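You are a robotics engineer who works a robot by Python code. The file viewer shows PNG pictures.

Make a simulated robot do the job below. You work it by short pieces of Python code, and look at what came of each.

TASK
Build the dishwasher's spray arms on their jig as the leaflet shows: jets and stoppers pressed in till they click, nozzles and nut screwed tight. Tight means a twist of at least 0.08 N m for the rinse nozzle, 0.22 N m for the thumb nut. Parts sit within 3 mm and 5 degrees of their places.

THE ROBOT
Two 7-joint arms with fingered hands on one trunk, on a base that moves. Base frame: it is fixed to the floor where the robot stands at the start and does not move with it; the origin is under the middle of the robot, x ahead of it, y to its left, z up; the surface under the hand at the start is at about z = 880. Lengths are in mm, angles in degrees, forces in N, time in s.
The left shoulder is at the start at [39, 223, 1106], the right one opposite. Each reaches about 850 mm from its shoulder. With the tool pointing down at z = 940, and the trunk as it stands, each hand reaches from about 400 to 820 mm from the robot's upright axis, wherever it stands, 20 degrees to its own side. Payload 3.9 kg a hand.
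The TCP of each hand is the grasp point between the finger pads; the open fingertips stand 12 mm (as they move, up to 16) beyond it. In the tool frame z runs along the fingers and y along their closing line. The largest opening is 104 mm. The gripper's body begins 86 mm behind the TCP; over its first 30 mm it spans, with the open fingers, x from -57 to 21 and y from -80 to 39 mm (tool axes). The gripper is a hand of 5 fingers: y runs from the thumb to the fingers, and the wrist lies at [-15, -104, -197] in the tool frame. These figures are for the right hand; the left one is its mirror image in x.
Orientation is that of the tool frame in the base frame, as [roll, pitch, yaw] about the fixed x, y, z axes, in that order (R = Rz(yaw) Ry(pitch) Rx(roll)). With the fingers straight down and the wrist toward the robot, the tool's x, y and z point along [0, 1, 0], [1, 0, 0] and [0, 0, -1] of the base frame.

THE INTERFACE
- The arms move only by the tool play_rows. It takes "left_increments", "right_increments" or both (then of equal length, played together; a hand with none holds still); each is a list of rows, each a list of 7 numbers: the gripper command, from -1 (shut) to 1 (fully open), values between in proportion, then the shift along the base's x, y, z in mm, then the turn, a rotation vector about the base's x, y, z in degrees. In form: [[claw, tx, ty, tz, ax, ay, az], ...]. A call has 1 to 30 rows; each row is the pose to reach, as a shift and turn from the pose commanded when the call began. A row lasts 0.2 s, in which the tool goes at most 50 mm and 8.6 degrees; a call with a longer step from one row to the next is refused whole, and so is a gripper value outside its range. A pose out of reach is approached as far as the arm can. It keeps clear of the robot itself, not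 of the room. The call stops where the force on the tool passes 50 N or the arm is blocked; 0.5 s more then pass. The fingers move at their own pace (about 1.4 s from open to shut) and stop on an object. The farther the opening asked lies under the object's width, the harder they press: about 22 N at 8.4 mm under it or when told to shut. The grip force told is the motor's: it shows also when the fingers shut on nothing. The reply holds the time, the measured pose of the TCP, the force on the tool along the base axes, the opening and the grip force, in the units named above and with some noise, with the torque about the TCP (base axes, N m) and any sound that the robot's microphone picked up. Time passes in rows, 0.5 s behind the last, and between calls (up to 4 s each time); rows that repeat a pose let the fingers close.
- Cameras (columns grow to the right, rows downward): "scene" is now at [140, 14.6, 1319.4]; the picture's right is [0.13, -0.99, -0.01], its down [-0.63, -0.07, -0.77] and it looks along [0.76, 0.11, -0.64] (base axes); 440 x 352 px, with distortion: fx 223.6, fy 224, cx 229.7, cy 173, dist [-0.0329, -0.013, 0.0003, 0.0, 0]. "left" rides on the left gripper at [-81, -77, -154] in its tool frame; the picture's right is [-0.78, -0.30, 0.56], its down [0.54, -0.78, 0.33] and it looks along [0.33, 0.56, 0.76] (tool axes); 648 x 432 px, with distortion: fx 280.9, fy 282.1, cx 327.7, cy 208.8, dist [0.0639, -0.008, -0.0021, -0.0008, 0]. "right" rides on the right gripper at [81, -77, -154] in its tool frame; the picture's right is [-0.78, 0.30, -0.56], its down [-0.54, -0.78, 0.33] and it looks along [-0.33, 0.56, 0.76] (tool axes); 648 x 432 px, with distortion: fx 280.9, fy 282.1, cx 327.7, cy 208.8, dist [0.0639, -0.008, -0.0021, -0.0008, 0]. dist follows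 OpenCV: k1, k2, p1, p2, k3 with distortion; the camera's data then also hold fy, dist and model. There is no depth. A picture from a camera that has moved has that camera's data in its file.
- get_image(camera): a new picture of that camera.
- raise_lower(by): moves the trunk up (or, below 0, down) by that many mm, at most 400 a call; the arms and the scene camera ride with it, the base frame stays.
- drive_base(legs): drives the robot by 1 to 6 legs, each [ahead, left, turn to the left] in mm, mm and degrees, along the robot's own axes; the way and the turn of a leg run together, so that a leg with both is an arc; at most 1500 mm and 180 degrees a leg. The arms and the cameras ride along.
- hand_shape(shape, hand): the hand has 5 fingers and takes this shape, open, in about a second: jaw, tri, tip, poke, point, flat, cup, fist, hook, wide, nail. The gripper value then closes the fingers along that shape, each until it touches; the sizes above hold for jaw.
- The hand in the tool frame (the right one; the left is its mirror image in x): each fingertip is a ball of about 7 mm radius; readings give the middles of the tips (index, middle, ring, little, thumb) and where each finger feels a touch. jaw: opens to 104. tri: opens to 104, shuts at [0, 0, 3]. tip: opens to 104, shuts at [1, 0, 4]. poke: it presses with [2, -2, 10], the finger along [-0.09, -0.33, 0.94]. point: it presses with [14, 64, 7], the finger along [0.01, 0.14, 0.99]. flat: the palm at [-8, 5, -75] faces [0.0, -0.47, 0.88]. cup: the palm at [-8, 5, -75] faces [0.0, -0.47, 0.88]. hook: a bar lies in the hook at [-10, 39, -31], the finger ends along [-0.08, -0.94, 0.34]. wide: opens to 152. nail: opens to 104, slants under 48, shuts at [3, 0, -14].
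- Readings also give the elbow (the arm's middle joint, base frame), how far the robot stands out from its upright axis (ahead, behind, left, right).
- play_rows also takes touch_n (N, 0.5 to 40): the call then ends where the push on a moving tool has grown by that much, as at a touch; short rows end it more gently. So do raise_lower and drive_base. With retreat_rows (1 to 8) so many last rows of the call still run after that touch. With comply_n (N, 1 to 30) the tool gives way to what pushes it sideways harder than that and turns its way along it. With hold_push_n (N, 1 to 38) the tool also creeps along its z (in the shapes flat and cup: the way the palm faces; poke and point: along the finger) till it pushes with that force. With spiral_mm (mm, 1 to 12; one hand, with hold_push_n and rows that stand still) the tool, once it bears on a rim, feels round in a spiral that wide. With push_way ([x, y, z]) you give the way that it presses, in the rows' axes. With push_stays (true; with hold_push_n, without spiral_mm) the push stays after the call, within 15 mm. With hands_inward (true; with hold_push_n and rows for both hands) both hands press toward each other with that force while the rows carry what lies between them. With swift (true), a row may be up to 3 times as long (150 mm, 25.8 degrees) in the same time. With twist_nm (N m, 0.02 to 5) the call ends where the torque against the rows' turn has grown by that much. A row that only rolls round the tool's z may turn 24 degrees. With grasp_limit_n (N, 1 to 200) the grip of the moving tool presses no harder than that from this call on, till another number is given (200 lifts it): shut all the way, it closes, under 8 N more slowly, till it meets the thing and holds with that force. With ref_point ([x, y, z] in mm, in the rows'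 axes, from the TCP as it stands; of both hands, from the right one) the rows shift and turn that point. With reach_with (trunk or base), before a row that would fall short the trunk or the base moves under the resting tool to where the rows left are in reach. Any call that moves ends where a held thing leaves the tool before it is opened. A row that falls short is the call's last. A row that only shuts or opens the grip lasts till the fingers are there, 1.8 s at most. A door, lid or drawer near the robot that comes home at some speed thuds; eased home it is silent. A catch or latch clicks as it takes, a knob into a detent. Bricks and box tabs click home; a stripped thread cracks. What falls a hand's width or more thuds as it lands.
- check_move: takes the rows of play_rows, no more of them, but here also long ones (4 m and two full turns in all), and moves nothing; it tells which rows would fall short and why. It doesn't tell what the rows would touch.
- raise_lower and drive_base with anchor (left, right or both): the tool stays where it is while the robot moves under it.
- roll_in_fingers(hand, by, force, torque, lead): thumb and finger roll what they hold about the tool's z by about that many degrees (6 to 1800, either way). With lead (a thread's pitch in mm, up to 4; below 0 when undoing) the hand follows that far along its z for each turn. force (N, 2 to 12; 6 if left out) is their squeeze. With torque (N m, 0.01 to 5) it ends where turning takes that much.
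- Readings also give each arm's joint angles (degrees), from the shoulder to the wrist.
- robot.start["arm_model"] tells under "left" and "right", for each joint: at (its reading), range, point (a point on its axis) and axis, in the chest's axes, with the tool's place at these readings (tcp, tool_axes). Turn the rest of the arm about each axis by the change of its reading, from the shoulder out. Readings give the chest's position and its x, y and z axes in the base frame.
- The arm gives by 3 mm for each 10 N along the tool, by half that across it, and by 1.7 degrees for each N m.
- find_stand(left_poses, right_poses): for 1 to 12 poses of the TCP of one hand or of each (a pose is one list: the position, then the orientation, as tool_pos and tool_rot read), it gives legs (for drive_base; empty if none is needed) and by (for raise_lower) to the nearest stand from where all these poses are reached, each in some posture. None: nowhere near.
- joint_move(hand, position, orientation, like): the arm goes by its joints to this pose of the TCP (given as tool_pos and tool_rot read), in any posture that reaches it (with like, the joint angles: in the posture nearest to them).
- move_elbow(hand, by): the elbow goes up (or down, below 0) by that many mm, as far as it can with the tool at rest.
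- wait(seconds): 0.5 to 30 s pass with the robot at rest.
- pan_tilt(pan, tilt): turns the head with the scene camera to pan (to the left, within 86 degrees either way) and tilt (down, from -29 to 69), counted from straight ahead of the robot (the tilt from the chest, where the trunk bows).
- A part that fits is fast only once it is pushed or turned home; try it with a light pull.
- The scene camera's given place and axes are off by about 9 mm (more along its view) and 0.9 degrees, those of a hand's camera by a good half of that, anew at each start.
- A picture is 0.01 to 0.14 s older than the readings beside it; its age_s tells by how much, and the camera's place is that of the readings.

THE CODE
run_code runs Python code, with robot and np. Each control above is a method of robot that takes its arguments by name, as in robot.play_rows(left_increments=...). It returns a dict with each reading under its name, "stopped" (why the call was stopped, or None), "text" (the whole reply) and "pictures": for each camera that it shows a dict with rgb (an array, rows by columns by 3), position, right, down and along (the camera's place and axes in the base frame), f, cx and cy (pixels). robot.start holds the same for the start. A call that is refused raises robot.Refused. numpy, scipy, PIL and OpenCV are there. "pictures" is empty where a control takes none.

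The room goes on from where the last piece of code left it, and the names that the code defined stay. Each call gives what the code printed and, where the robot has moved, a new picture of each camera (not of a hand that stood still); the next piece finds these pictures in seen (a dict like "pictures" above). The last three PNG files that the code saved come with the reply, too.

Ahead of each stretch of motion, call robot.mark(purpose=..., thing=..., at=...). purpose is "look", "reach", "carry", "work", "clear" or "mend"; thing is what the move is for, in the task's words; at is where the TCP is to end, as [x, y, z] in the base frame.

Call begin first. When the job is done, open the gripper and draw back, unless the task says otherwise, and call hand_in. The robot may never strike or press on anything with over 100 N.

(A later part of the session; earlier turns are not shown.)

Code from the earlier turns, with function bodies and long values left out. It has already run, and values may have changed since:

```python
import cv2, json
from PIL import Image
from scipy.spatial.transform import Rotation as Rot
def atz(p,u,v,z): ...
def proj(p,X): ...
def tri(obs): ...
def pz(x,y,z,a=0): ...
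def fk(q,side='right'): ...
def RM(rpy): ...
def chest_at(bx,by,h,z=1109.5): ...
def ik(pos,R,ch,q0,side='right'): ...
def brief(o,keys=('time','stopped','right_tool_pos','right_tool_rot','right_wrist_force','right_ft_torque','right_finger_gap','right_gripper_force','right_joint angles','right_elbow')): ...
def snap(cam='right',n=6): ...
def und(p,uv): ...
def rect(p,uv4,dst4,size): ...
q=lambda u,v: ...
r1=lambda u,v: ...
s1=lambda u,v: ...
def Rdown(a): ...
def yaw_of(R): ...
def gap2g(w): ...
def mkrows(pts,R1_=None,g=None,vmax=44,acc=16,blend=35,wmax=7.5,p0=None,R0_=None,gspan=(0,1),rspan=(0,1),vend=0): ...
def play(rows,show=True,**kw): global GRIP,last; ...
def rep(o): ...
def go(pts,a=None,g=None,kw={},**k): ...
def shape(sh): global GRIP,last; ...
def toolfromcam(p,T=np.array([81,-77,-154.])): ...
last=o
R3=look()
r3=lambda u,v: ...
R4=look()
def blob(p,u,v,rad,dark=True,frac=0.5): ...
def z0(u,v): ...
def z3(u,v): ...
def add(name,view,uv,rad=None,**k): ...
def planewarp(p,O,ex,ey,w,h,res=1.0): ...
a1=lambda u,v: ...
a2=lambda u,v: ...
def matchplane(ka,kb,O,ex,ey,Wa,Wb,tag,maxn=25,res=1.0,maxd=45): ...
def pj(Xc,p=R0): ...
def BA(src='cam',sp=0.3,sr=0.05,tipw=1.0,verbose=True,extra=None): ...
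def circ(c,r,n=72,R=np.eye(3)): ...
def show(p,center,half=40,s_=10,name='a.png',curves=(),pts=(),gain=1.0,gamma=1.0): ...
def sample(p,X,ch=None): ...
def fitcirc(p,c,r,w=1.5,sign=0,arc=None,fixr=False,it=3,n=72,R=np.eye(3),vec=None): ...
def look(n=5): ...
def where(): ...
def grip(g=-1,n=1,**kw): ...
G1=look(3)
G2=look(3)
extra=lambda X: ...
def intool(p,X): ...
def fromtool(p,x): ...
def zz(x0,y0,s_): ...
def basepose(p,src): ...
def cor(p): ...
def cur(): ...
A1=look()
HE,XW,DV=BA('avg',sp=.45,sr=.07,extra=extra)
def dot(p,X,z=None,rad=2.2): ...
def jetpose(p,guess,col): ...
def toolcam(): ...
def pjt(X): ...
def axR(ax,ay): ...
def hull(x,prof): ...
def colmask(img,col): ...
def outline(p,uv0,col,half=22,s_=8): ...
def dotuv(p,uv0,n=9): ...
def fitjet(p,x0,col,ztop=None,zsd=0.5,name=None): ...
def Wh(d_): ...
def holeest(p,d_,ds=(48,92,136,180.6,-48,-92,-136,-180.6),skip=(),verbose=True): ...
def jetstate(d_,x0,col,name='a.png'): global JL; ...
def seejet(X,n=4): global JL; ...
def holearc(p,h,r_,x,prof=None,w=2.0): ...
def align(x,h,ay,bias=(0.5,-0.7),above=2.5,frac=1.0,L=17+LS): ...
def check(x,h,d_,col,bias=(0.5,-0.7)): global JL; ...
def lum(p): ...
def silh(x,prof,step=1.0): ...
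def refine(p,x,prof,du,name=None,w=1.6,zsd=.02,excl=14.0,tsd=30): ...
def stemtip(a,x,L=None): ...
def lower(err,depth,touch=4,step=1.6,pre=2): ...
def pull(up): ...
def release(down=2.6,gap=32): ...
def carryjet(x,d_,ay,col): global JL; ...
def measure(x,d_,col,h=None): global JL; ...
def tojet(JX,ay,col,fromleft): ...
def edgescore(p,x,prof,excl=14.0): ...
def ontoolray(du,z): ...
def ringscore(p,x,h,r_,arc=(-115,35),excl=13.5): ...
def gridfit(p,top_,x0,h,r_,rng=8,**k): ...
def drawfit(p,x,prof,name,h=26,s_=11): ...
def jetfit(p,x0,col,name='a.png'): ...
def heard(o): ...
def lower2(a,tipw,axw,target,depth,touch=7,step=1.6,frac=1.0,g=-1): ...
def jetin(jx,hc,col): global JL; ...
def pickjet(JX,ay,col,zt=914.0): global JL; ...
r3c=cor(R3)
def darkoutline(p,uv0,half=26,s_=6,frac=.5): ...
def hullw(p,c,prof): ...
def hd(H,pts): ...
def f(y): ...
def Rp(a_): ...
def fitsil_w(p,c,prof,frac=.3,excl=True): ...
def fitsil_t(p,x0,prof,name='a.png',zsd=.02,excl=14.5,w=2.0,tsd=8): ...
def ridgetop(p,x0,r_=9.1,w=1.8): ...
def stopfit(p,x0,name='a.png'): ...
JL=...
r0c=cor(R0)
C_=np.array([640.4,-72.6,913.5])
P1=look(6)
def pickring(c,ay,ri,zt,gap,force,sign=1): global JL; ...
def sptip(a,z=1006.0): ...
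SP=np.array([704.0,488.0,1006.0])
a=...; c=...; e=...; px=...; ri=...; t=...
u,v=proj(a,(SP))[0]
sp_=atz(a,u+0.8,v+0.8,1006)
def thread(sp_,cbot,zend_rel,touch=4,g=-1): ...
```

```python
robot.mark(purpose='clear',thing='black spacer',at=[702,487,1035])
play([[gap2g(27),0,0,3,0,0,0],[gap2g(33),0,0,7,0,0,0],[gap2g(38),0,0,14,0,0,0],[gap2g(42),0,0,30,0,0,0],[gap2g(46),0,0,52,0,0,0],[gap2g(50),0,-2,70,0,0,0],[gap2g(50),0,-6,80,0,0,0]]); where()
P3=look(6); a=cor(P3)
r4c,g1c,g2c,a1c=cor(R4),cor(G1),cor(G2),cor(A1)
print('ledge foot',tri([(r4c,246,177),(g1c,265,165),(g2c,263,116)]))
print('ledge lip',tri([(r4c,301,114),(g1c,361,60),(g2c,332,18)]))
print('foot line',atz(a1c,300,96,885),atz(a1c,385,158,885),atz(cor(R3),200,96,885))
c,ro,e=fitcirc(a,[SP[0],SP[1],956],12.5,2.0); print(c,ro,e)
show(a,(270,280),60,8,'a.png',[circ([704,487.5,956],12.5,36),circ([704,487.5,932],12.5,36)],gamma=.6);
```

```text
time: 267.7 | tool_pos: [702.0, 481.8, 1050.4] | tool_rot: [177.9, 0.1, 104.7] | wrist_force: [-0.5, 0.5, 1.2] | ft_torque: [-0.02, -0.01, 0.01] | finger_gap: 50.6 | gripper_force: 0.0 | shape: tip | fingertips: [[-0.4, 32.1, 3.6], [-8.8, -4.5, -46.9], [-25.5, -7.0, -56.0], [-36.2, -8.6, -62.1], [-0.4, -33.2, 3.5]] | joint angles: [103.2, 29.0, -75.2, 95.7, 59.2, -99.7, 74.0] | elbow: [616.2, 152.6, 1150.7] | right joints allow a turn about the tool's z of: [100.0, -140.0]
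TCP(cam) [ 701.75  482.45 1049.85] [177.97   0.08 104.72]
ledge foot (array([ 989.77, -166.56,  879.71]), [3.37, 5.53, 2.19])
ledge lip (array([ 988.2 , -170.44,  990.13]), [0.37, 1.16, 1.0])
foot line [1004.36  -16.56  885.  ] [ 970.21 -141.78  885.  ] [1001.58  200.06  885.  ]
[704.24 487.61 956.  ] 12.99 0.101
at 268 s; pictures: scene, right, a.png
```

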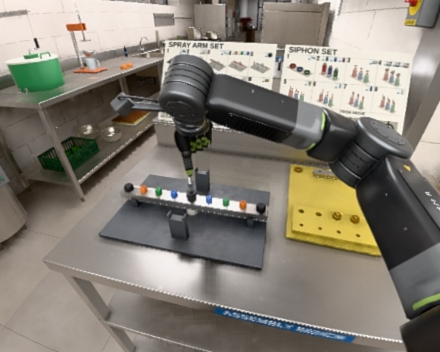

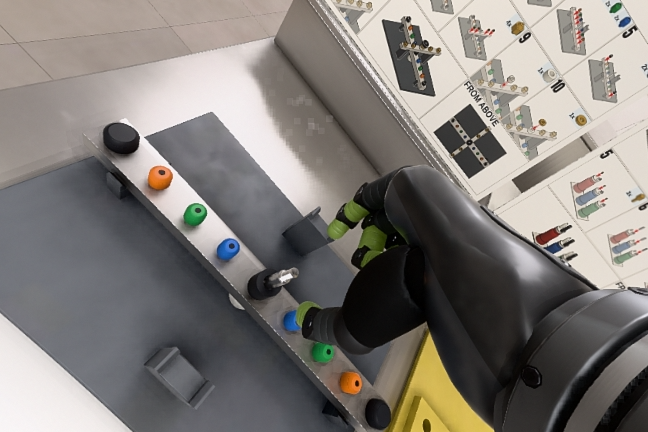

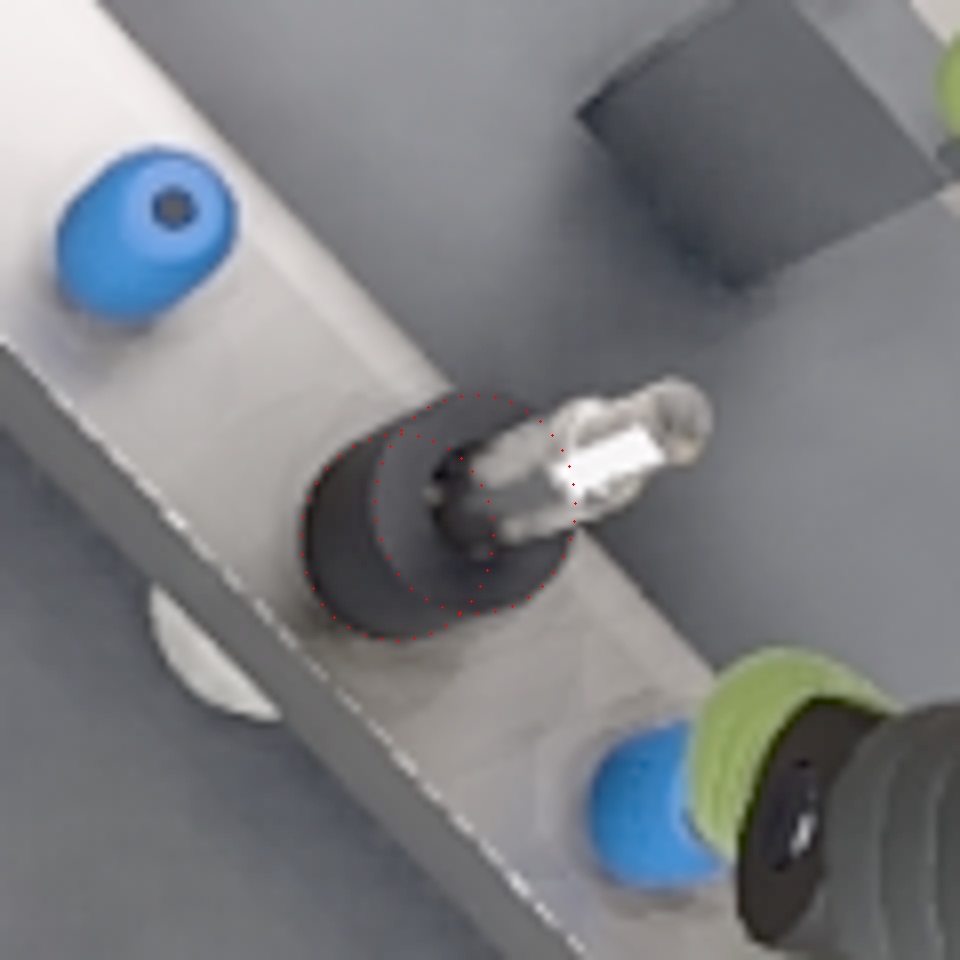

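```python
SC=(XW['S0']+XW['S4'])/2; SD=XW['S0']-XW['S4']; SD[2]=0; print(SC,np.linalg.norm(SD)); SD/=np.linalg.norm(SD); SA=-np.degrees(np.arctan2(SD[0],SD[1])); print(SA,np.linalg.norm(XW['S1']-XW['S3']))
robot.mark(purpose='reach',thing='rinse arm',at=[float(SC[0]),float(SC[1]),902])
shape('tri')
go([[800,200,1040],[SC[0],SC[1],990],[SC[0],SC[1],930]],SA,g=gap2g(50),blend=[100,40],rspan=(0,.8),gspan=(0,.5)); where()
Q1=look(6); a=cor(Q1); hs=[]
for d_,r_ in ((120,4.2),(62,4.2),(0,6.5)):
    c,ri,e=fitcirc(a,SC+SD*d_,r_,2.0); hs.append(circ(c,ri,36)); print(d_,c,ri,e,c-(SC+SD*d_))
show(a,(240,230),(150,90),4,'a.png',hs);
```

```text
[922.21 -10.96 904.46] 240.15344379723658
-3.5614746608865904 124.01280402758093
time: 268.6 | tool_pos: [702.0, 482.0, 1050.1] | tool_rot: [178.0, 0.2, 104.7] | wrist_force: [0.4, 0.4, -0.3] | ft_torque: [0.0, 0.02, -0.02] | finger_gap: 94.1 | gripper_force: 0.0 | shape: tri | fingertips: [[9.0, 54.8, 4.4], [-7.7, 53.6, 3.7], [-25.2, -7.1, -54.9], [-36.2, -8.6, -62.1], [-0.2, -59.5, 2.1]] | joint angles: [103.2, 29.0, -75.2, 95.7, 59.2, -99.7, 74.0] | elbow: [616.2, 152.6, 1150.7]
time: 272.9 | tool_pos: [924.2, -10.8, 929.7] | tool_rot: [179.8, 0.0, 86.9] | wrist_force: [-0.3, 0.6, -1.3] | ft_torque: [0.03, 0.0, -0.01] | finger_gap: 50.4 | gripper_force: 0.0 | shape: tri | fingertips: [[9.1, 31.4, 4.8], [-9.2, 31.7, 3.8], [-25.2, -7.1, -54.9], [-36.2, -8.6, -62.1], [-0.2, -33.8, 2.1]] | joint angles: [85.7, 77.9, -72.4, 68.6, 69.8, -62.2, 25.9] | elbow: [526.1, -105.0, 1094.1] | right joints allow a turn about the tool's z of: [90.0, -60.0]
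TCP(cam) [923.81 -10.87 928.85] [179.79  -0.02  86.88]
120 [929.54 109.21 904.46] 4.37 0.061 [-0.12  0.4   0.  ]
62 [926.02  51.21 904.46] 4.33 0.094 [-0.03  0.28  0.  ]
0 [922.16 -10.72 904.46] 6.64 0.102 [-0.05  0.24  0.  ]
at 273 s; pictures: scene, right, a.png
```

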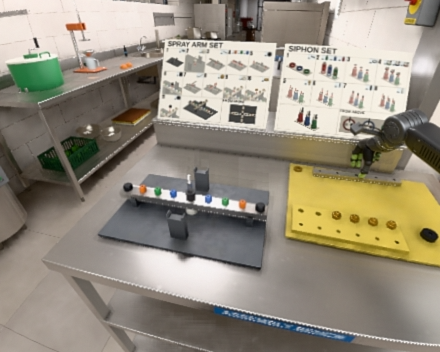

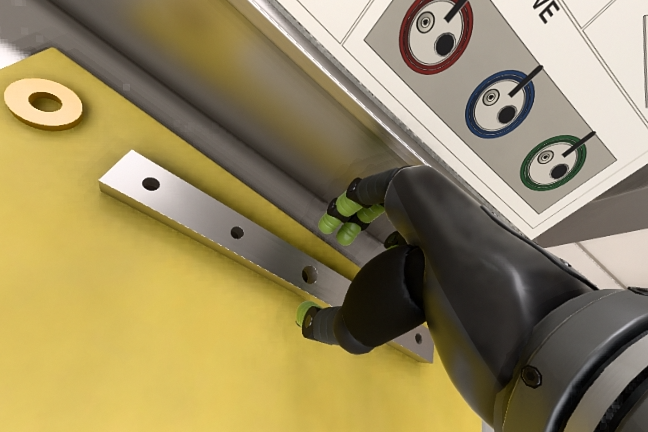

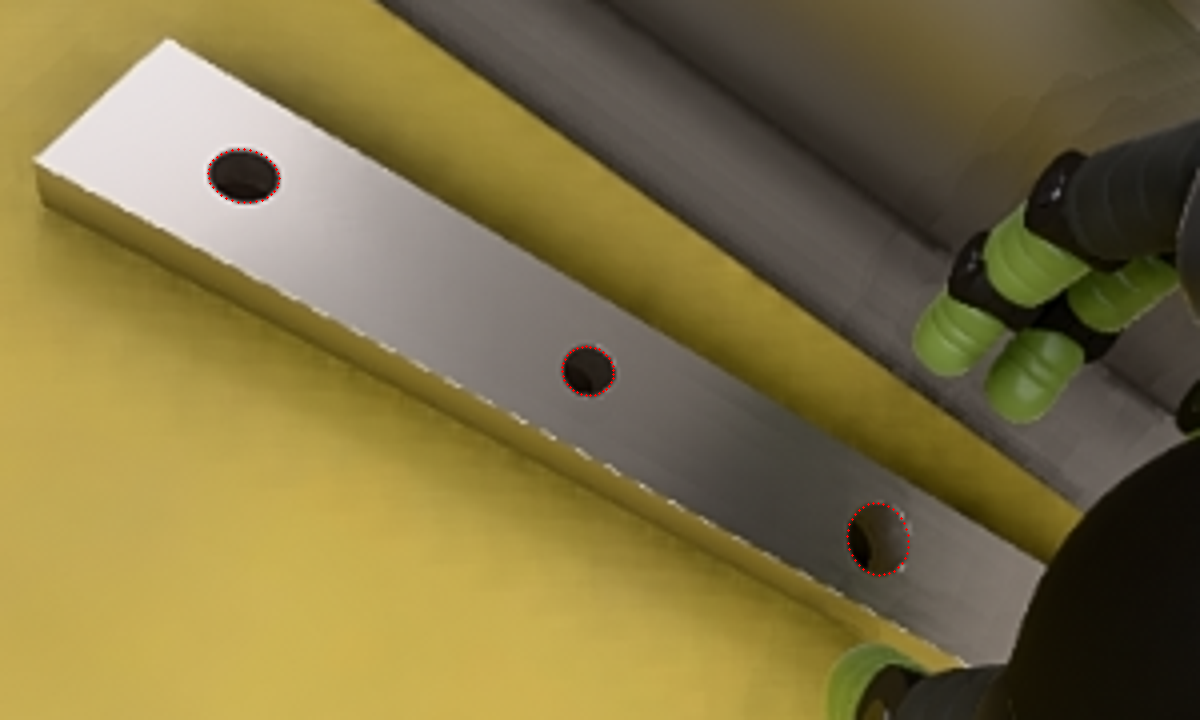

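```python
tg=np.array([922.15,-10.7,902.8])-Rdown(SA)@[0.3,-1.3,0]
go(tg,SA,g=gap2g(46),vmax=12,acc=7); t,R=where()
a=cor(look(2)); c,ri,e=fitcirc(a,SC,6.5,2.0); print(c,ri,e,intool(a,c))
dz=1.0 if last.get('right_touch') else float(np.clip((902.8-t[2])*.8,-2,0))
o=play([[gap2g(36),0,0,dz,0,0,0],[gap2g(28),0,0,dz,0,0,0]]+[[-1,0,0,dz,0,0,0]]*3,grasp_limit_n=18)
Q2=look(4); a=cor(Q2); HS={}
for d_,r_ in ((120,4.35),(62,4.35),(0,6.5)):
    c,ri,e=fitcirc(a,SC+SD*d_,r_,2.5); HS[d_]=intool(a,c); print(d_,ri,e,HS[d_])
SP=np.array([703.9,487.6,1006.0]); xy=SP-Rdown(85)@np.r_[HS[0][:2],0]; t,R=cur()
rowsQ=mkrows([[t[0]-5,t[1],1050],[xy[0],xy[1],1050],[xy[0],xy[1],1027]],Rdown(85),vmax=38,acc=11,blend=[80,18],rspan=(.33,.92))
print(len(rowsQ)); print(robot.check_move(right_increments=rowsQ)['text'])
```

```text
time: 274.0 | tool_pos: [921.8, -10.8, 902.7] | tool_rot: [179.8, 0.0, 86.4] | wrist_force: [-0.4, 0.8, 0.2] | ft_torque: [-0.01, 0.02, -0.01] | finger_gap: 46.0 | gripper_force: 0.0 | shape: tri | fingertips: [[9.2, 30.2, 4.2], [-9.2, 30.1, 4.3], [-25.8, -6.9, -56.4], [-36.2, -8.6, -62.1], [-0.7, -30.3, 3.0]] | joint angles: [82.5, 78.3, -73.3, 69.4, 69.7, -58.7, 28.1] | elbow: [526.7, -102.0, 1091.2] | right joints allow a turn about the tool's z of: [90.0, -60.0]
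TCP(cam) [922.13 -10.77 902.82] [179.84  -0.07  86.37]
[921.76 -10.75 904.46] 6.79 0.169 [-0.   -0.37 -1.65]
time: 276.0 | tool_pos: [922.0, -11.1, 903.2] | tool_rot: [179.8, -0.1, 86.3] | wrist_force: [0.8, -0.6, 0.5] | mean force: [0.28, -0.18, 0.28] | ft_torque: [0.01, -0.01, -0.01] | finger_gap: 22.7 | gripper_force: 18.2 | shape: tri | fingertips: [[8.5, 16.1, 3.8], [-9.1, 17.7, 3.2], [-24.6, -7.1, -63.1], [-35.6, -7.3, -68.7], [0.2, -17.8, 1.7]] | touch: [[9.4, 12.8, 3.4], [-8.7, 12.7, 2.7], -, -, [0.9, -12.9, 1.7]] | joint angles: [82.5, 78.3, -73.3, 69.4, 69.6, -58.7, 28.2] | elbow: [522.8, -103.3, 1090.9] | right joints allow a turn about the tool's z of: [90.0, -60.0]
120 4.32 0.062 [120.47  -0.68  -0.88]
62 4.26 0.06 [62.58 -0.59 -1.01]
0 6.97 0.117 [ 0.29 -0.25 -1.16]
24
every row is in reach
right fingertips at the last pose, as now bent (base frame): [[697.0, 505.0, 1023.0], [715.0, 504.0, 1024.0], [729.0, 478.0, 1090.0], [740.0, 477.0, 1096.0], [703.0, 469.0, 1025.0]]
at 276 s; pictures: scene, right
```

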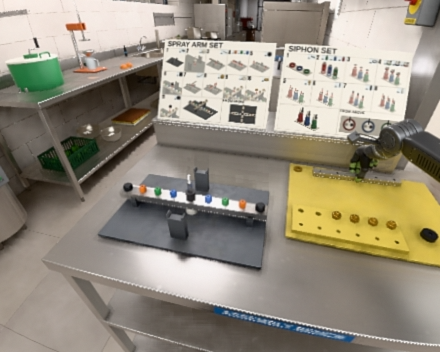

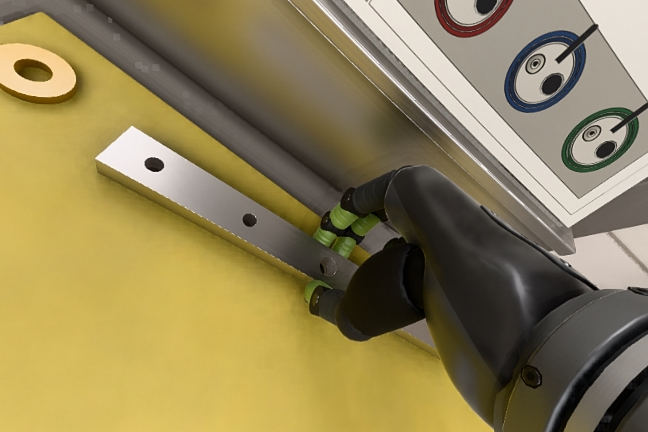

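```python
mn=1e9
for r_ in rowsQ:
    Rr=Rot.from_rotvec(r_[4:],degrees=True).as_matrix()@R; p_=t+r_[1:4]
    for sx_ in (-142,142):
        for sy_ in (-14,14):
            e_=p_+Rr@[sx_,sy_,15]; mn=min(mn,988+0.082*(e_[1]+170)-e_[0])
print('ledge clearance',mn)
robot.mark(purpose='carry',thing='rinse arm',at=[704,488,971])
if mn>25:
    play(rowsQ); where()
    Q3=look(6); a=cor(Q3); cs={}
    for d_,r_ in ((120,4.35),(62,4.35),(0,6.5)):
        c,ri,e=fitcirc(a,fromtool(a,HS[d_]),r_,3); cs[d_]=c; print(d_,ri,e,intool(a,c),c)
    dd=cs[120]-cs[62]; print('yaw',np.degrees(np.arctan2(-dd[0],dd[1])))
    print([ (dot(a,Wh(k)+[0,0,17])-Wh(k))[:2] for k in (92,136,-48,-92)])
    show(a,(200,260),(200,160),3,'a.png',pts=[XW[k] for k in XW if k[:3] in('ls_','ns_','rs_')]);
```

```text
ledge clearance 62.58348432990465
time: 281.9 | tool_pos: [705.2, 487.3, 1026.0] | tool_rot: [-179.7, 0.1, 174.9] | wrist_force: [0.1, -0.9, -2.3] | ft_torque: [-0.02, -0.01, -0.02] | finger_gap: 22.5 | gripper_force: 18.5 | shape: tri | fingertips: [[8.6, 17.4, 4.6], [-9.1, 17.7, 3.2], [-24.5, -4.0, -66.0], [-36.9, -4.5, -70.1], [0.2, -17.8, 1.7]] | touch: [[8.8, 13.6, 4.2], [-9.3, 12.8, 3.3], -, -, [0.0, -12.5, 2.0]] | joint angles: [97.4, 36.0, -69.7, 82.9, 93.7, -74.6, -8.3] | elbow: [625.0, 110.4, 1121.4] | right joints allow a turn about the tool's z of: [170.0, -70.0]
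TCP(cam) [ 704.72  487.31 1025.71] [-179.75    0.06  174.87]
120 4.28 0.028 [120.28  -0.73  -0.87] [ 584.85  497.34 1026.46]
62 4.25 0.06 [62.39 -0.53 -1.01] [ 642.53  492.36 1026.65]
0 6.68 0.071 [ 0.54 -0.31 -1.16] [ 704.15  487.05 1026.86]
yaw 85.06481362541705
[array([12.82, -2.28]), array([10.95, -7.05]), array([-0.68, -0.97]), array([-0.53, -1.18])]
at 282 s; pictures: scene, right, a.png
```

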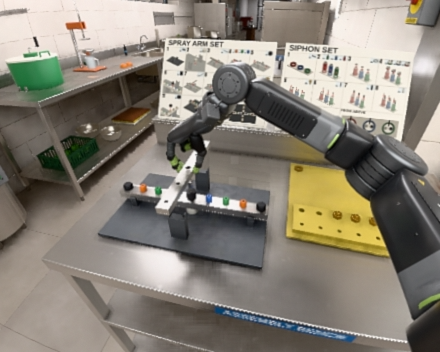

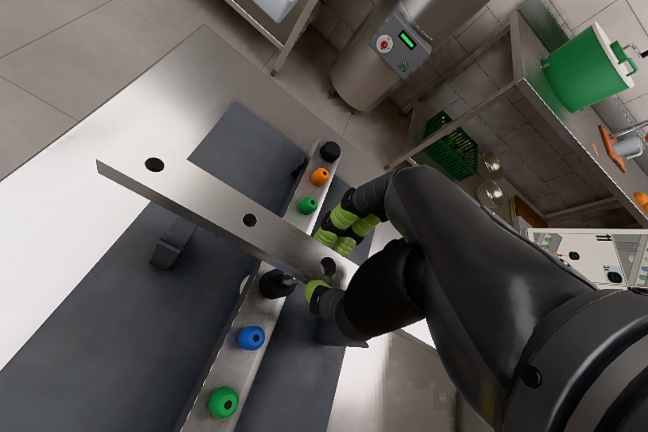

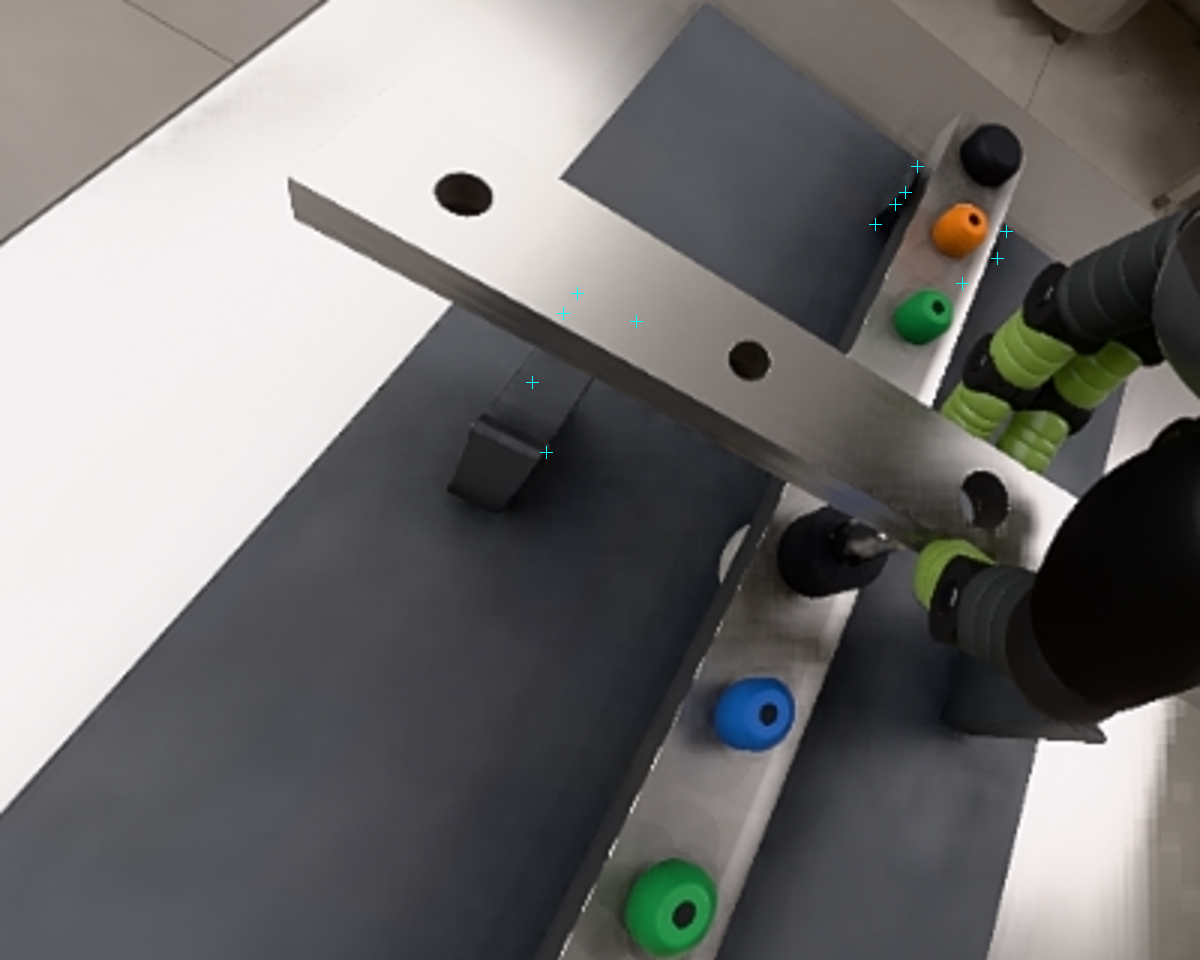

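```python
rows=[[-1,-0.3,-0.8,-min(4.5*k-2,60),0,0,0] for k in range(1,15)]
play(rows,touch_n=6); t,R=where()
Q4=look(4); a=cor(Q4); cs={}
for d_,r_ in ((120,4.35),(62,4.35)):
    c,ri,e=fitcirc(a,fromtool(a,HS[d_]),r_,3.5); cs[d_]=c; print(d_,ri,e,intool(a,c),c)
dd=cs[120]-cs[62]; print('yaw',np.degrees(np.arctan2(-dd[0],dd[1])))
```

```text
time: 285.5 | tool_pos: [703.6, 485.3, 971.1] | tool_rot: [-179.8, 0.0, 174.8] | wrist_force: [0.1, 0.3, -0.5] | ft_torque: [0.04, 0.04, -0.01] | finger_gap: 22.4 | gripper_force: 17.7 | shape: tri | fingertips: [[8.0, 16.4, 3.3], [-9.6, 17.8, 2.7], [-24.5, -4.0, -66.0], [-36.9, -4.5, -70.1], [0.2, -17.8, 1.7]] | touch: [[7.7, 12.8, 3.0], [-9.4, 13.3, 2.0], -, -, [-0.2, -12.7, 1.5]] | joint angles: [91.3, 37.8, -70.6, 86.5, 90.2, -69.7, -8.3] | elbow: [620.0, 97.8, 1088.9] | right joints allow a turn about the tool's z of: [180.0, -80.0] | stopped in row 14 (right hand): the force on the tool changed by as much as was asked; the commanded pose now lies on the row's line, as far along as the tool got
TCP(cam) [703.47 486.   971.41] [-179.81    0.04  174.8 ]
120 4.37 0.026 [120.    -1.56  -0.87] [583.81 495.32 972.21]
62 4.33 0.062 [62.05 -1.08 -1.01] [641.57 490.55 972.38]
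yaw 85.27201592854232
at 286 s; pictures: scene, right
```

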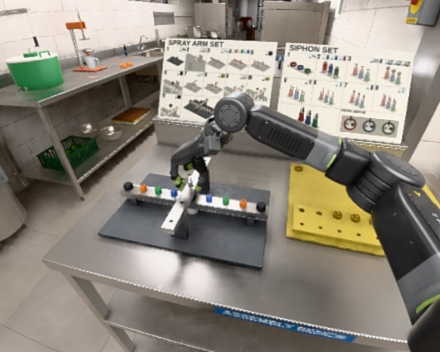

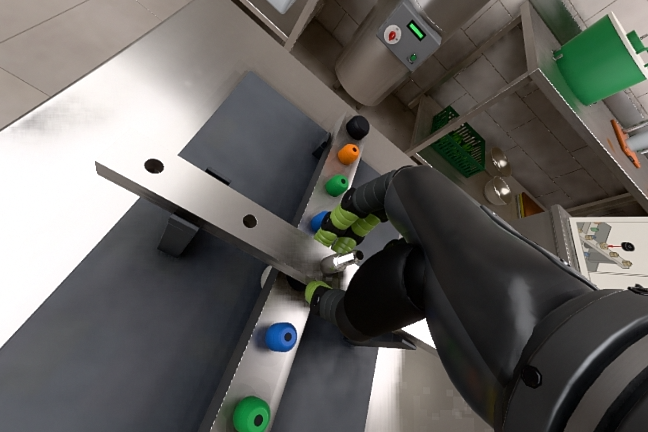

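```python
robot.mark(purpose='clear',thing='rinse arm',at=[703,470,1045])
play([[gap2g(30),0,0,0,0,0,0],[gap2g(38),0,0,1,0,0,0],[gap2g(40),0,0,8,0,0,0],[gap2g(40),0,0,26,0,0,0],[gap2g(40),0,0,50,0,0,-4],[gap2g(40),0,-6,70,0,0,-11],[gap2g(40),0,-22,80,0,0,-18]]); where()
Q5=look(6)
p1c=cor(P1)
i1=show(p1c,(62,174),36,9,None); i2=show(p1c,(162,187),36,9,None); i3=show(r3c,(178,351),36,9,None); 
Image.fromarray(np.hstack([i1,i2,i3])).save('a.png')
```

```text
time: 288.1 | tool_pos: [705.9, 464.4, 1052.4] | tool_rot: [-179.7, -0.1, 156.8] | wrist_force: [-0.7, -0.4, 0.8] | ft_torque: [-0.01, 0.03, 0.01] | finger_gap: 41.1 | gripper_force: 0.0 | shape: tri | fingertips: [[7.5, 26.8, 4.4], [-8.7, 26.8, 4.3], [-25.8, -7.1, -56.3], [-35.3, -7.9, -61.8], [0.1, -28.0, 3.4]] | joint angles: [100.2, 39.6, -69.4, 90.8, 84.8, -77.6, 14.3] | elbow: [620.9, 91.8, 1128.2] | right joints allow a turn about the tool's z of: [150.0, -90.0]
TCP(cam) [ 705.62  464.95 1051.97] [-179.8    -0.11  156.83]
at 288 s; pictures: scene, right, a.png
```

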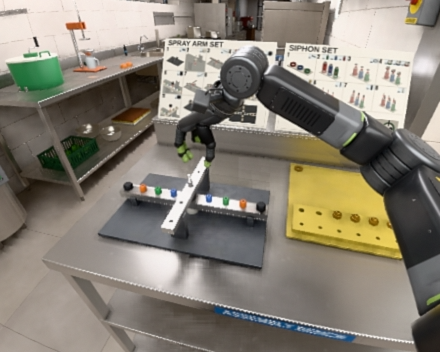

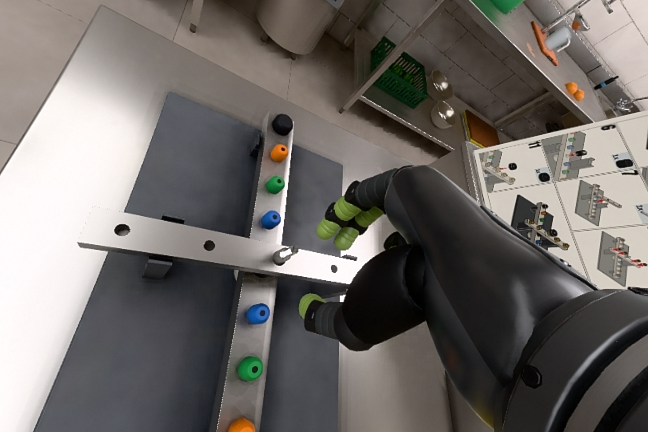

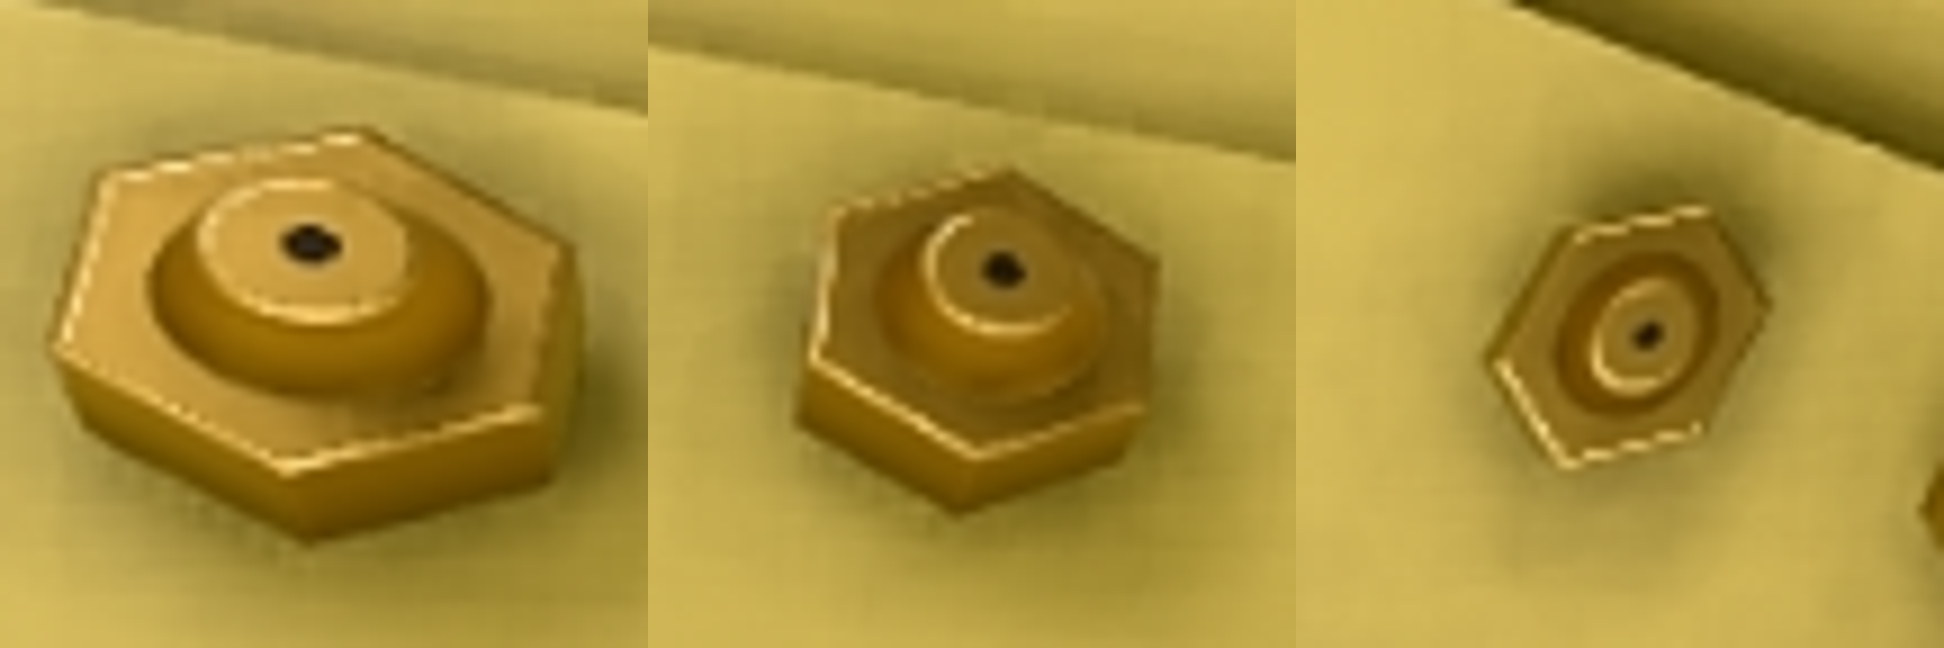

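```python
NZ=[]
pp={1:(60.2,164.7),2:(165.2,180.9),3:(238.5,192.3)}; rr={0:z3(362,704),1:z3(459,738),2:z3(543,771),3:z3(620,800)}; r0_={0:z0(460,447),1:z0(540,518),2:z0(616,584),3:z0(688,645)}
for i in range(4):
    ob=[(r3c,*blob(R3,*rr[i],1.6)),(r0c,*r0_[i])]
    if i in pp: ob.append((p1c,*blob(P1,*pp[i],2.2)))
    X,e=tri(ob); NZ.append(X); print(i,X,e)
f1=zz(26,138,9)
for z in (910,911,912):
    Vx=np.array([atz(p1c,*f1(*q_),z) for q_ in ((100,176),(362,127),(575,245),(545,412),(290,477),(50,355))]); c=Vx.mean(0); print(z,c,np.linalg.norm(Vx-c,axis=1),np.degrees(np.arctan2(*(Vx-c)[:,1::-1].T)))
print('bottom',[atz(p1c,*f1(*q_),901) for q_ in ((310,545),(555,478),(83,432))],Vx[[4,3,5]])
a=cor(Q5); RD=np.array([np.sin(np.radians(85.1)),-np.cos(np.radians(85.1)),0]); RZ=972.2; RC=np.array([703.7,486.5,RZ])
for d_ in (-120,-62,62): c,ri,e=fitcirc(a,RC+RD*d_,4.3,2.5,sign=1); print(d_,c,ri,e,c-(RC+RD*d_))
print([ (dot(a,Wh(k)+[0,0,17])-Wh(k))[:2] for k in (-48,-92)])
```

```text
0 [720.83 106.79 918.83] [0.66, 0.66]
1 [715.15  61.94 918.3 ] [0.49, 0.81, 0.34]
2 [709.51  17.51 918.59] [0.48, 0.74, 0.34]
3 [703.74 -26.32 919.79] [0.67, 0.79, 0.61]
910 [716.05  61.69 910.  ] [11.35 11.6  11.53 11.45 11.63 11.54] [  53.45   -5.99  -66.04 -126.32  173.7   113.65]
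911 [715.55  61.59 911.  ] [11.29 11.54 11.47 11.39 11.57 11.48] [  53.45   -5.99  -66.04 -126.32  173.7   113.65]
912 [715.05  61.49 912.  ] [11.23 11.48 11.4  11.33 11.51 11.42] [  53.45   -5.99  -66.04 -126.32  173.7   113.65]
bottom [array([704.04,  63.01, 901.  ]), array([708.89,  52.45, 901.  ]), array([710.87,  72.24, 901.  ])] [[703.61  62.75 912.  ]
 [708.34  52.36 912.  ]
 [710.47  71.95 912.  ]]
-120 [583.68 496.77 972.2 ] 4.38 0.072 [-0.46  0.02  0.  ]
-62 [641.71 491.99 972.2 ] 4.32 0.1 [-0.22  0.19  0.  ]
62 [765.9  481.72 972.2 ] 4.09 0.126 [0.42 0.51 0.  ]
[array([-0.63,  0.52]), array([-0.53,  0.21])]
at 288 s; pictures: none, as the robot has not moved
```

```python
RC=np.array([703.8,486.7,RZ]); RD=np.array([0.9965,-0.0830,0])
def Rh(d_): return RC+RD*d_
NT=918.6
def nozdot(p,X,n=7):
    u,v=proj(p,X)[0]; g=lum(p); ui,vi=int(round(u)),int(round(v))
    w=(cv2.GaussianBlur(g,(0,0),1.0)-cv2.morphologyEx(g,cv2.MORPH_CLOSE,np.ones((7,7),'u1')))[vi-n:vi+n+1,ui-n:ui+n+1]
    b=cv2.GaussianBlur(p['rgb'][...,0].astype('f4'),(0,0),1.0)[vi-n:vi+n+1,ui-n:ui+n+1]
    j,i=np.unravel_index((w+.3*b).argmin(),w.shape); return np.array(blob(p,ui-n+i,vi-n+j,2.0))
def hexpts(c,ang,R=np.eye(3),r_=11.5,n=8):
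    t=np.radians(ang+60*np.arange(7)); Vx=np.stack([np.cos(t),np.sin(t),0*t],1)*r_
    return np.array(c)+np.vstack([np.linspace(Vx[i],Vx[i+1],n,endpoint=False) for i in range(6)])@R.T
robot.mark(purpose='reach',thing='rinse nozzle',at=[720.8,106.8,913])
shape('tip')
N_=np.r_[NZ[0][:2],NT]
go([[715,200,1030],[N_[0],N_[1],985],[N_[0],N_[1],936]],Rp(24),g=gap2g(32),blend=[80,35],rspan=(0,.8),gspan=(0,.6)); where()
N1=look(6); a=cor(N1); c=atz(a,*nozdot(N1,N_) if False else nozdot(a,N_),NT); print(c,intool(a,c))
show(a,c,36,12,'a.png',[hexpts(c-[0,0,6.6],-6),hexpts(c-[0,0,17.6],-6)],pts=[c]);
```

```text
time: 289.0 | tool_pos: [705.8, 464.7, 1052.2] | tool_rot: [-179.8, -0.1, 157.0] | wrist_force: [-0.1, -0.2, -0.1] | ft_torque: [0.01, 0.0, -0.03] | finger_gap: 97.3 | gripper_force: 0.1 | shape: tip | fingertips: [[0.6, 57.0, 3.2], [-9.2, -3.4, -44.2], [-25.8, -7.1, -56.3], [-35.3, -7.9, -61.8], [-0.1, -58.9, 1.6]] | joint angles: [100.2, 39.6, -69.4, 90.8, 84.8, -77.6, 14.2] | elbow: [620.9, 91.8, 1128.2]
time: 292.8 | tool_pos: [722.4, 107.1, 935.9] | tool_rot: [178.2, 0.0, 113.9] | wrist_force: [-0.1, 0.3, -1.0] | ft_torque: [-0.01, 0.0, -0.01] | finger_gap: 30.5 | gripper_force: 0.1 | shape: tip | fingertips: [[-0.3, 22.1, 4.0], [-9.5, -3.7, -46.8], [-25.2, -7.2, -54.5], [-35.3, -7.9, -61.8], [-0.1, -23.4, 3.1]] | joint angles: [89.9, 100.7, -79.4, 121.8, 74.2, -59.2, 31.7] | elbow: [423.5, -173.6, 1110.0] | right joints allow a turn about the tool's z of: [140.0, -190.0]
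TCP(cam) [721.75 106.88 935.4 ] [178.19  -0.08 113.91]
[720.54 107.03 918.6 ] [ 0.6  -1.57 16.76]
at 293 s; pictures: scene, right, a.png
```

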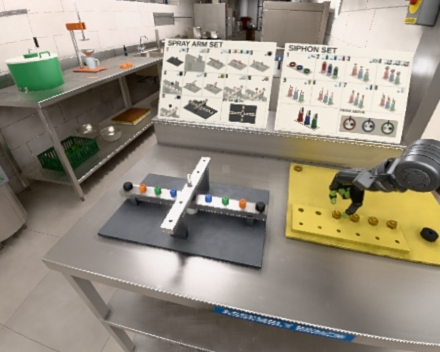

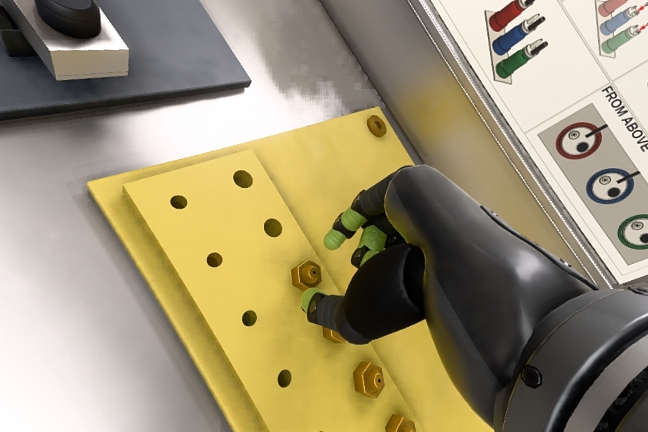

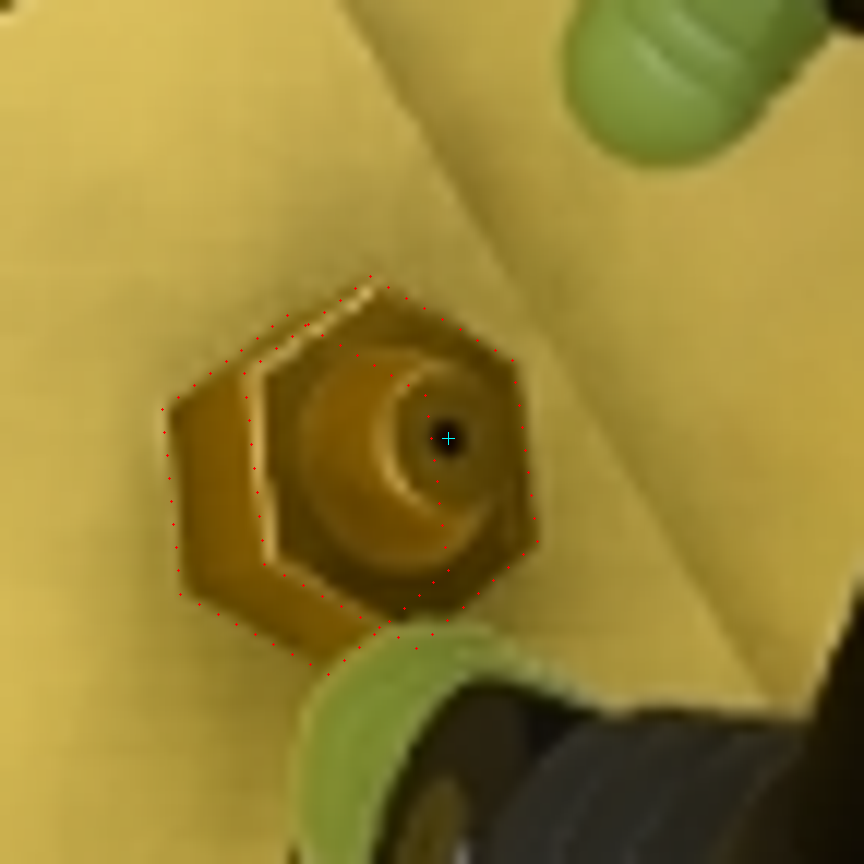

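```python
def downto(tg,R_,g,ztouch=2.0,extra=2.5):
    t,R=cur(); d=tg-t; rv=Rot.from_matrix(R_@R.T).as_rotvec(degrees=True); rows=[]; z=0
    while z>d[2]-extra:
        z-=5 if z>d[2]+6 else 2.0; f=min(1,len(rows)/2+.5); rows.append([g,d[0]*f,d[1]*f,z,*(rv*f)])
    return play([[float(v) for v in r_] for r_ in rows],touch_n=ztouch)
def picknoz(c,ay):
    global JL
    tg=c-Rp(ay)@np.array([0.6,-0.4,-5.6]); tg[2]=913
    downto(tg,Rp(ay),gap2g(29)); JL=look(3); a=cor(JL)
    c2=atz(a,*nozdot(a,c),NT); e_=intool(a,c2); print('noz',c2,e_,a['T'])
    if np.linalg.norm(e_[:2])>4: print('NOT THERE'); return None
    d=a['TR']@np.array([e_[0]-0.5,e_[1]+0.2,0])*0.8; d[2]=0.7 if last['stopped'] else 0
    o=play([[gap2g(23),*d,0,0,0],[gap2g(16),*d,0,0,0]]+[[-1,*d,0,0,0]]*3,grasp_limit_n=12)
    JL=look(4); a=cor(JL); c2=atz(a,*nozdot(a,c2),NT); x=intool(a,c2); print('in hand',x,a['T'])
    show(a,c2,36,10,'b.png',[hexpts(c2-[0,0,6.6],ay-30),hexpts(c2-[0,0,17.6],ay-30)],pts=[c2])
    return x if o['stopped'] is None else None
nx=picknoz(c,24)
```

```text
time: 294.6 | tool_pos: [719.4, 105.8, 915.9] | tool_rot: [177.7, 0.0, 114.0] | wrist_force: [0.6, 0.6, -0.4] | ft_torque: [-0.03, -0.02, 0.03] | finger_gap: 30.3 | gripper_force: 0.0 | shape: tip | fingertips: [[-0.3, 22.1, 4.0], [-9.5, -3.7, -46.8], [-25.2, -7.2, -54.5], [-35.3, -7.9, -61.8], [0.0, -21.4, 3.5]] | joint angles: [87.7, 101.5, -81.7, 122.7, 71.0, -55.0, 33.5] | elbow: [417.8, -173.4, 1113.4] | right joints allow a turn about the tool's z of: [140.0, -200.0] | stopped in row 6 (right hand): the force on the tool changed by as much as was asked; the commanded pose now lies on the row's line, as far along as the tool got
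noz [720.17 107.52 918.6 ] [ 0.8   1.16 -3.81] [719.58 106.38 914.75]
time: 296.4 | tool_pos: [720.8, 107.3, 916.6] | tool_rot: [177.7, 0.0, 114.0] | wrist_force: [0.4, 0.5, -0.9] | mean force: [0.13, -0.04, 0.11] | ft_torque: [0.01, -0.02, 0.02] | finger_gap: 18.7 | gripper_force: 11.8 | shape: tip | fingertips: [[0.6, 15.5, 3.3], [-8.2, -3.1, -54.9], [-24.5, -6.8, -63.4], [-36.1, -7.2, -68.6], [-0.1, -15.2, 1.8]] | touch: [[-0.5, 10.7, 3.6], -, -, -, [0.1, -8.9, 3.2]] | joint angles: [87.7, 101.2, -81.7, 122.4, 71.0, -55.0, 33.5] | elbow: [417.0, -174.1, 1112.4] | right joints allow a turn about the tool's z of: [140.0, -200.0]
in hand [-4.61 -2.57 -2.96] [721.35 106.45 915.75]
at 296 s; pictures: scene, right, b.png
```

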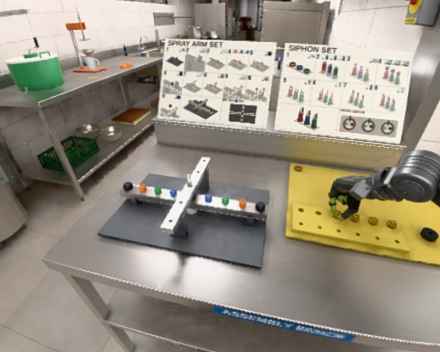

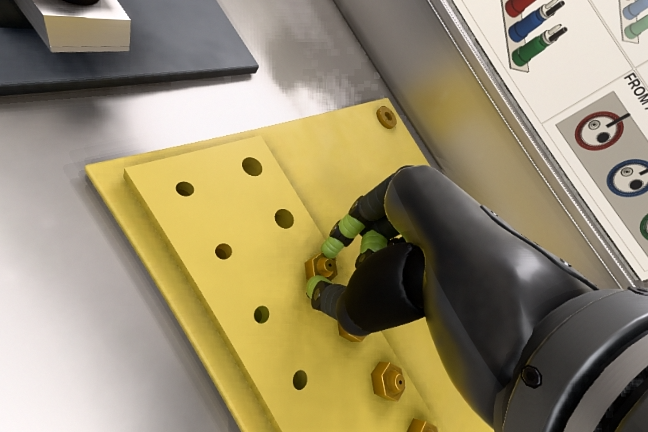

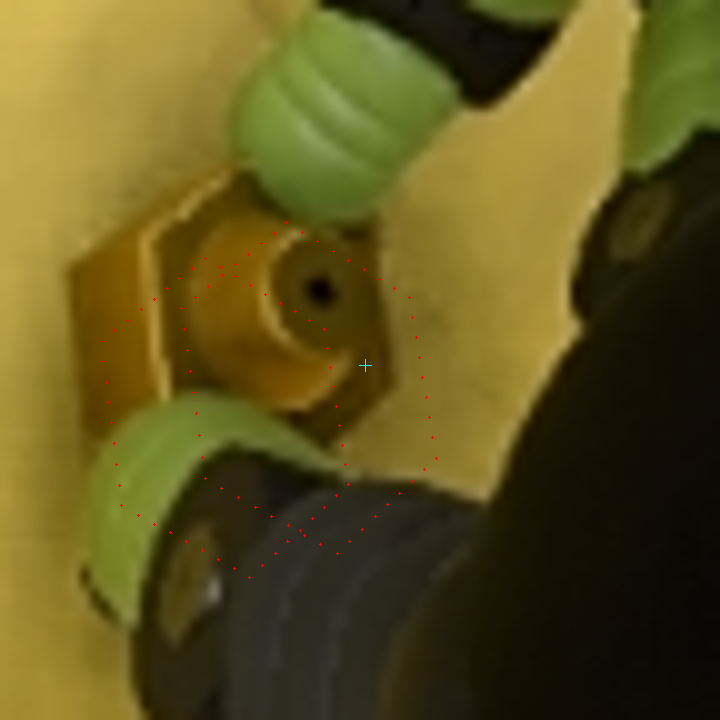

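```python
robot.mark(purpose='mend',thing='rinse nozzle',at=[720.5,107,936])
t,R=cur(); rv=Rot.from_matrix(Rdown(24)@R.T).as_rotvec(degrees=True)
play([[gap2g(26),0,0,0,0,0,0],[gap2g(32),0,0,2,0,0,0],[gap2g(40),0,0,11,*(rv*.5)],[gap2g(50),0,0,20,*rv]],show=False)
shape('nail')
play([[gap2g(80),0,0,0,0,0,0],[gap2g(60),0,0,0,0,0,0],[gap2g(44),0,0,-1,0,0,0],[gap2g(31),0,0,-3,0,0,0],[gap2g(31),0,0,-5,0,0,0]]); where()
JL=look(5); a=cor(JL); show(a,(330,270),80,6,'a.png',pts=[fromtool(a,JL['tips'][0]),fromtool(a,JL['tips'][4])]);
```

```text
time: 299.2 | tool_pos: [720.9, 106.7, 936.2] | tool_rot: [179.9, 0.0, 113.7] | wrist_force: [-0.3, -0.4, 0.3] | ft_torque: [0.02, -0.01, -0.01] | finger_gap: 99.5 | gripper_force: 0.1 | shape: nail | fingertips: [[0.0, 57.9, 1.4], [-8.1, -4.1, -48.3], [-24.8, -7.0, -55.8], [-36.2, -9.4, -61.6], [0.0, -59.6, 1.8]] | joint angles: [89.0, 99.7, -77.8, 121.1, 75.4, -61.4, 31.3] | elbow: [429.3, -168.8, 1111.2]
time: 303.8 | tool_pos: [720.7, 105.8, 930.7] | tool_rot: [179.9, 0.0, 113.7] | wrist_force: [-0.2, -0.3, 0.2] | ft_torque: [0.01, -0.01, 0.0] | finger_gap: 33.8 | gripper_force: 6.9 | shape: nail | fingertips: [[2.4, 22.3, -13.9], [-8.8, -3.7, -48.0], [-24.8, -7.0, -55.8], [-36.3, -7.9, -61.4], [1.7, -25.1, -15.1]] | joint angles: [88.5, 99.9, -78.4, 121.0, 74.9, -60.4, 31.4] | elbow: [421.9, -169.2, 1109.1] | right joints allow a turn about the tool's z of: [140.0, -190.0]
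TCP(cam) [720.43 105.76 930.56] [179.91   0.05 113.77]
at 304 s; pictures: scene, right, a.png
```

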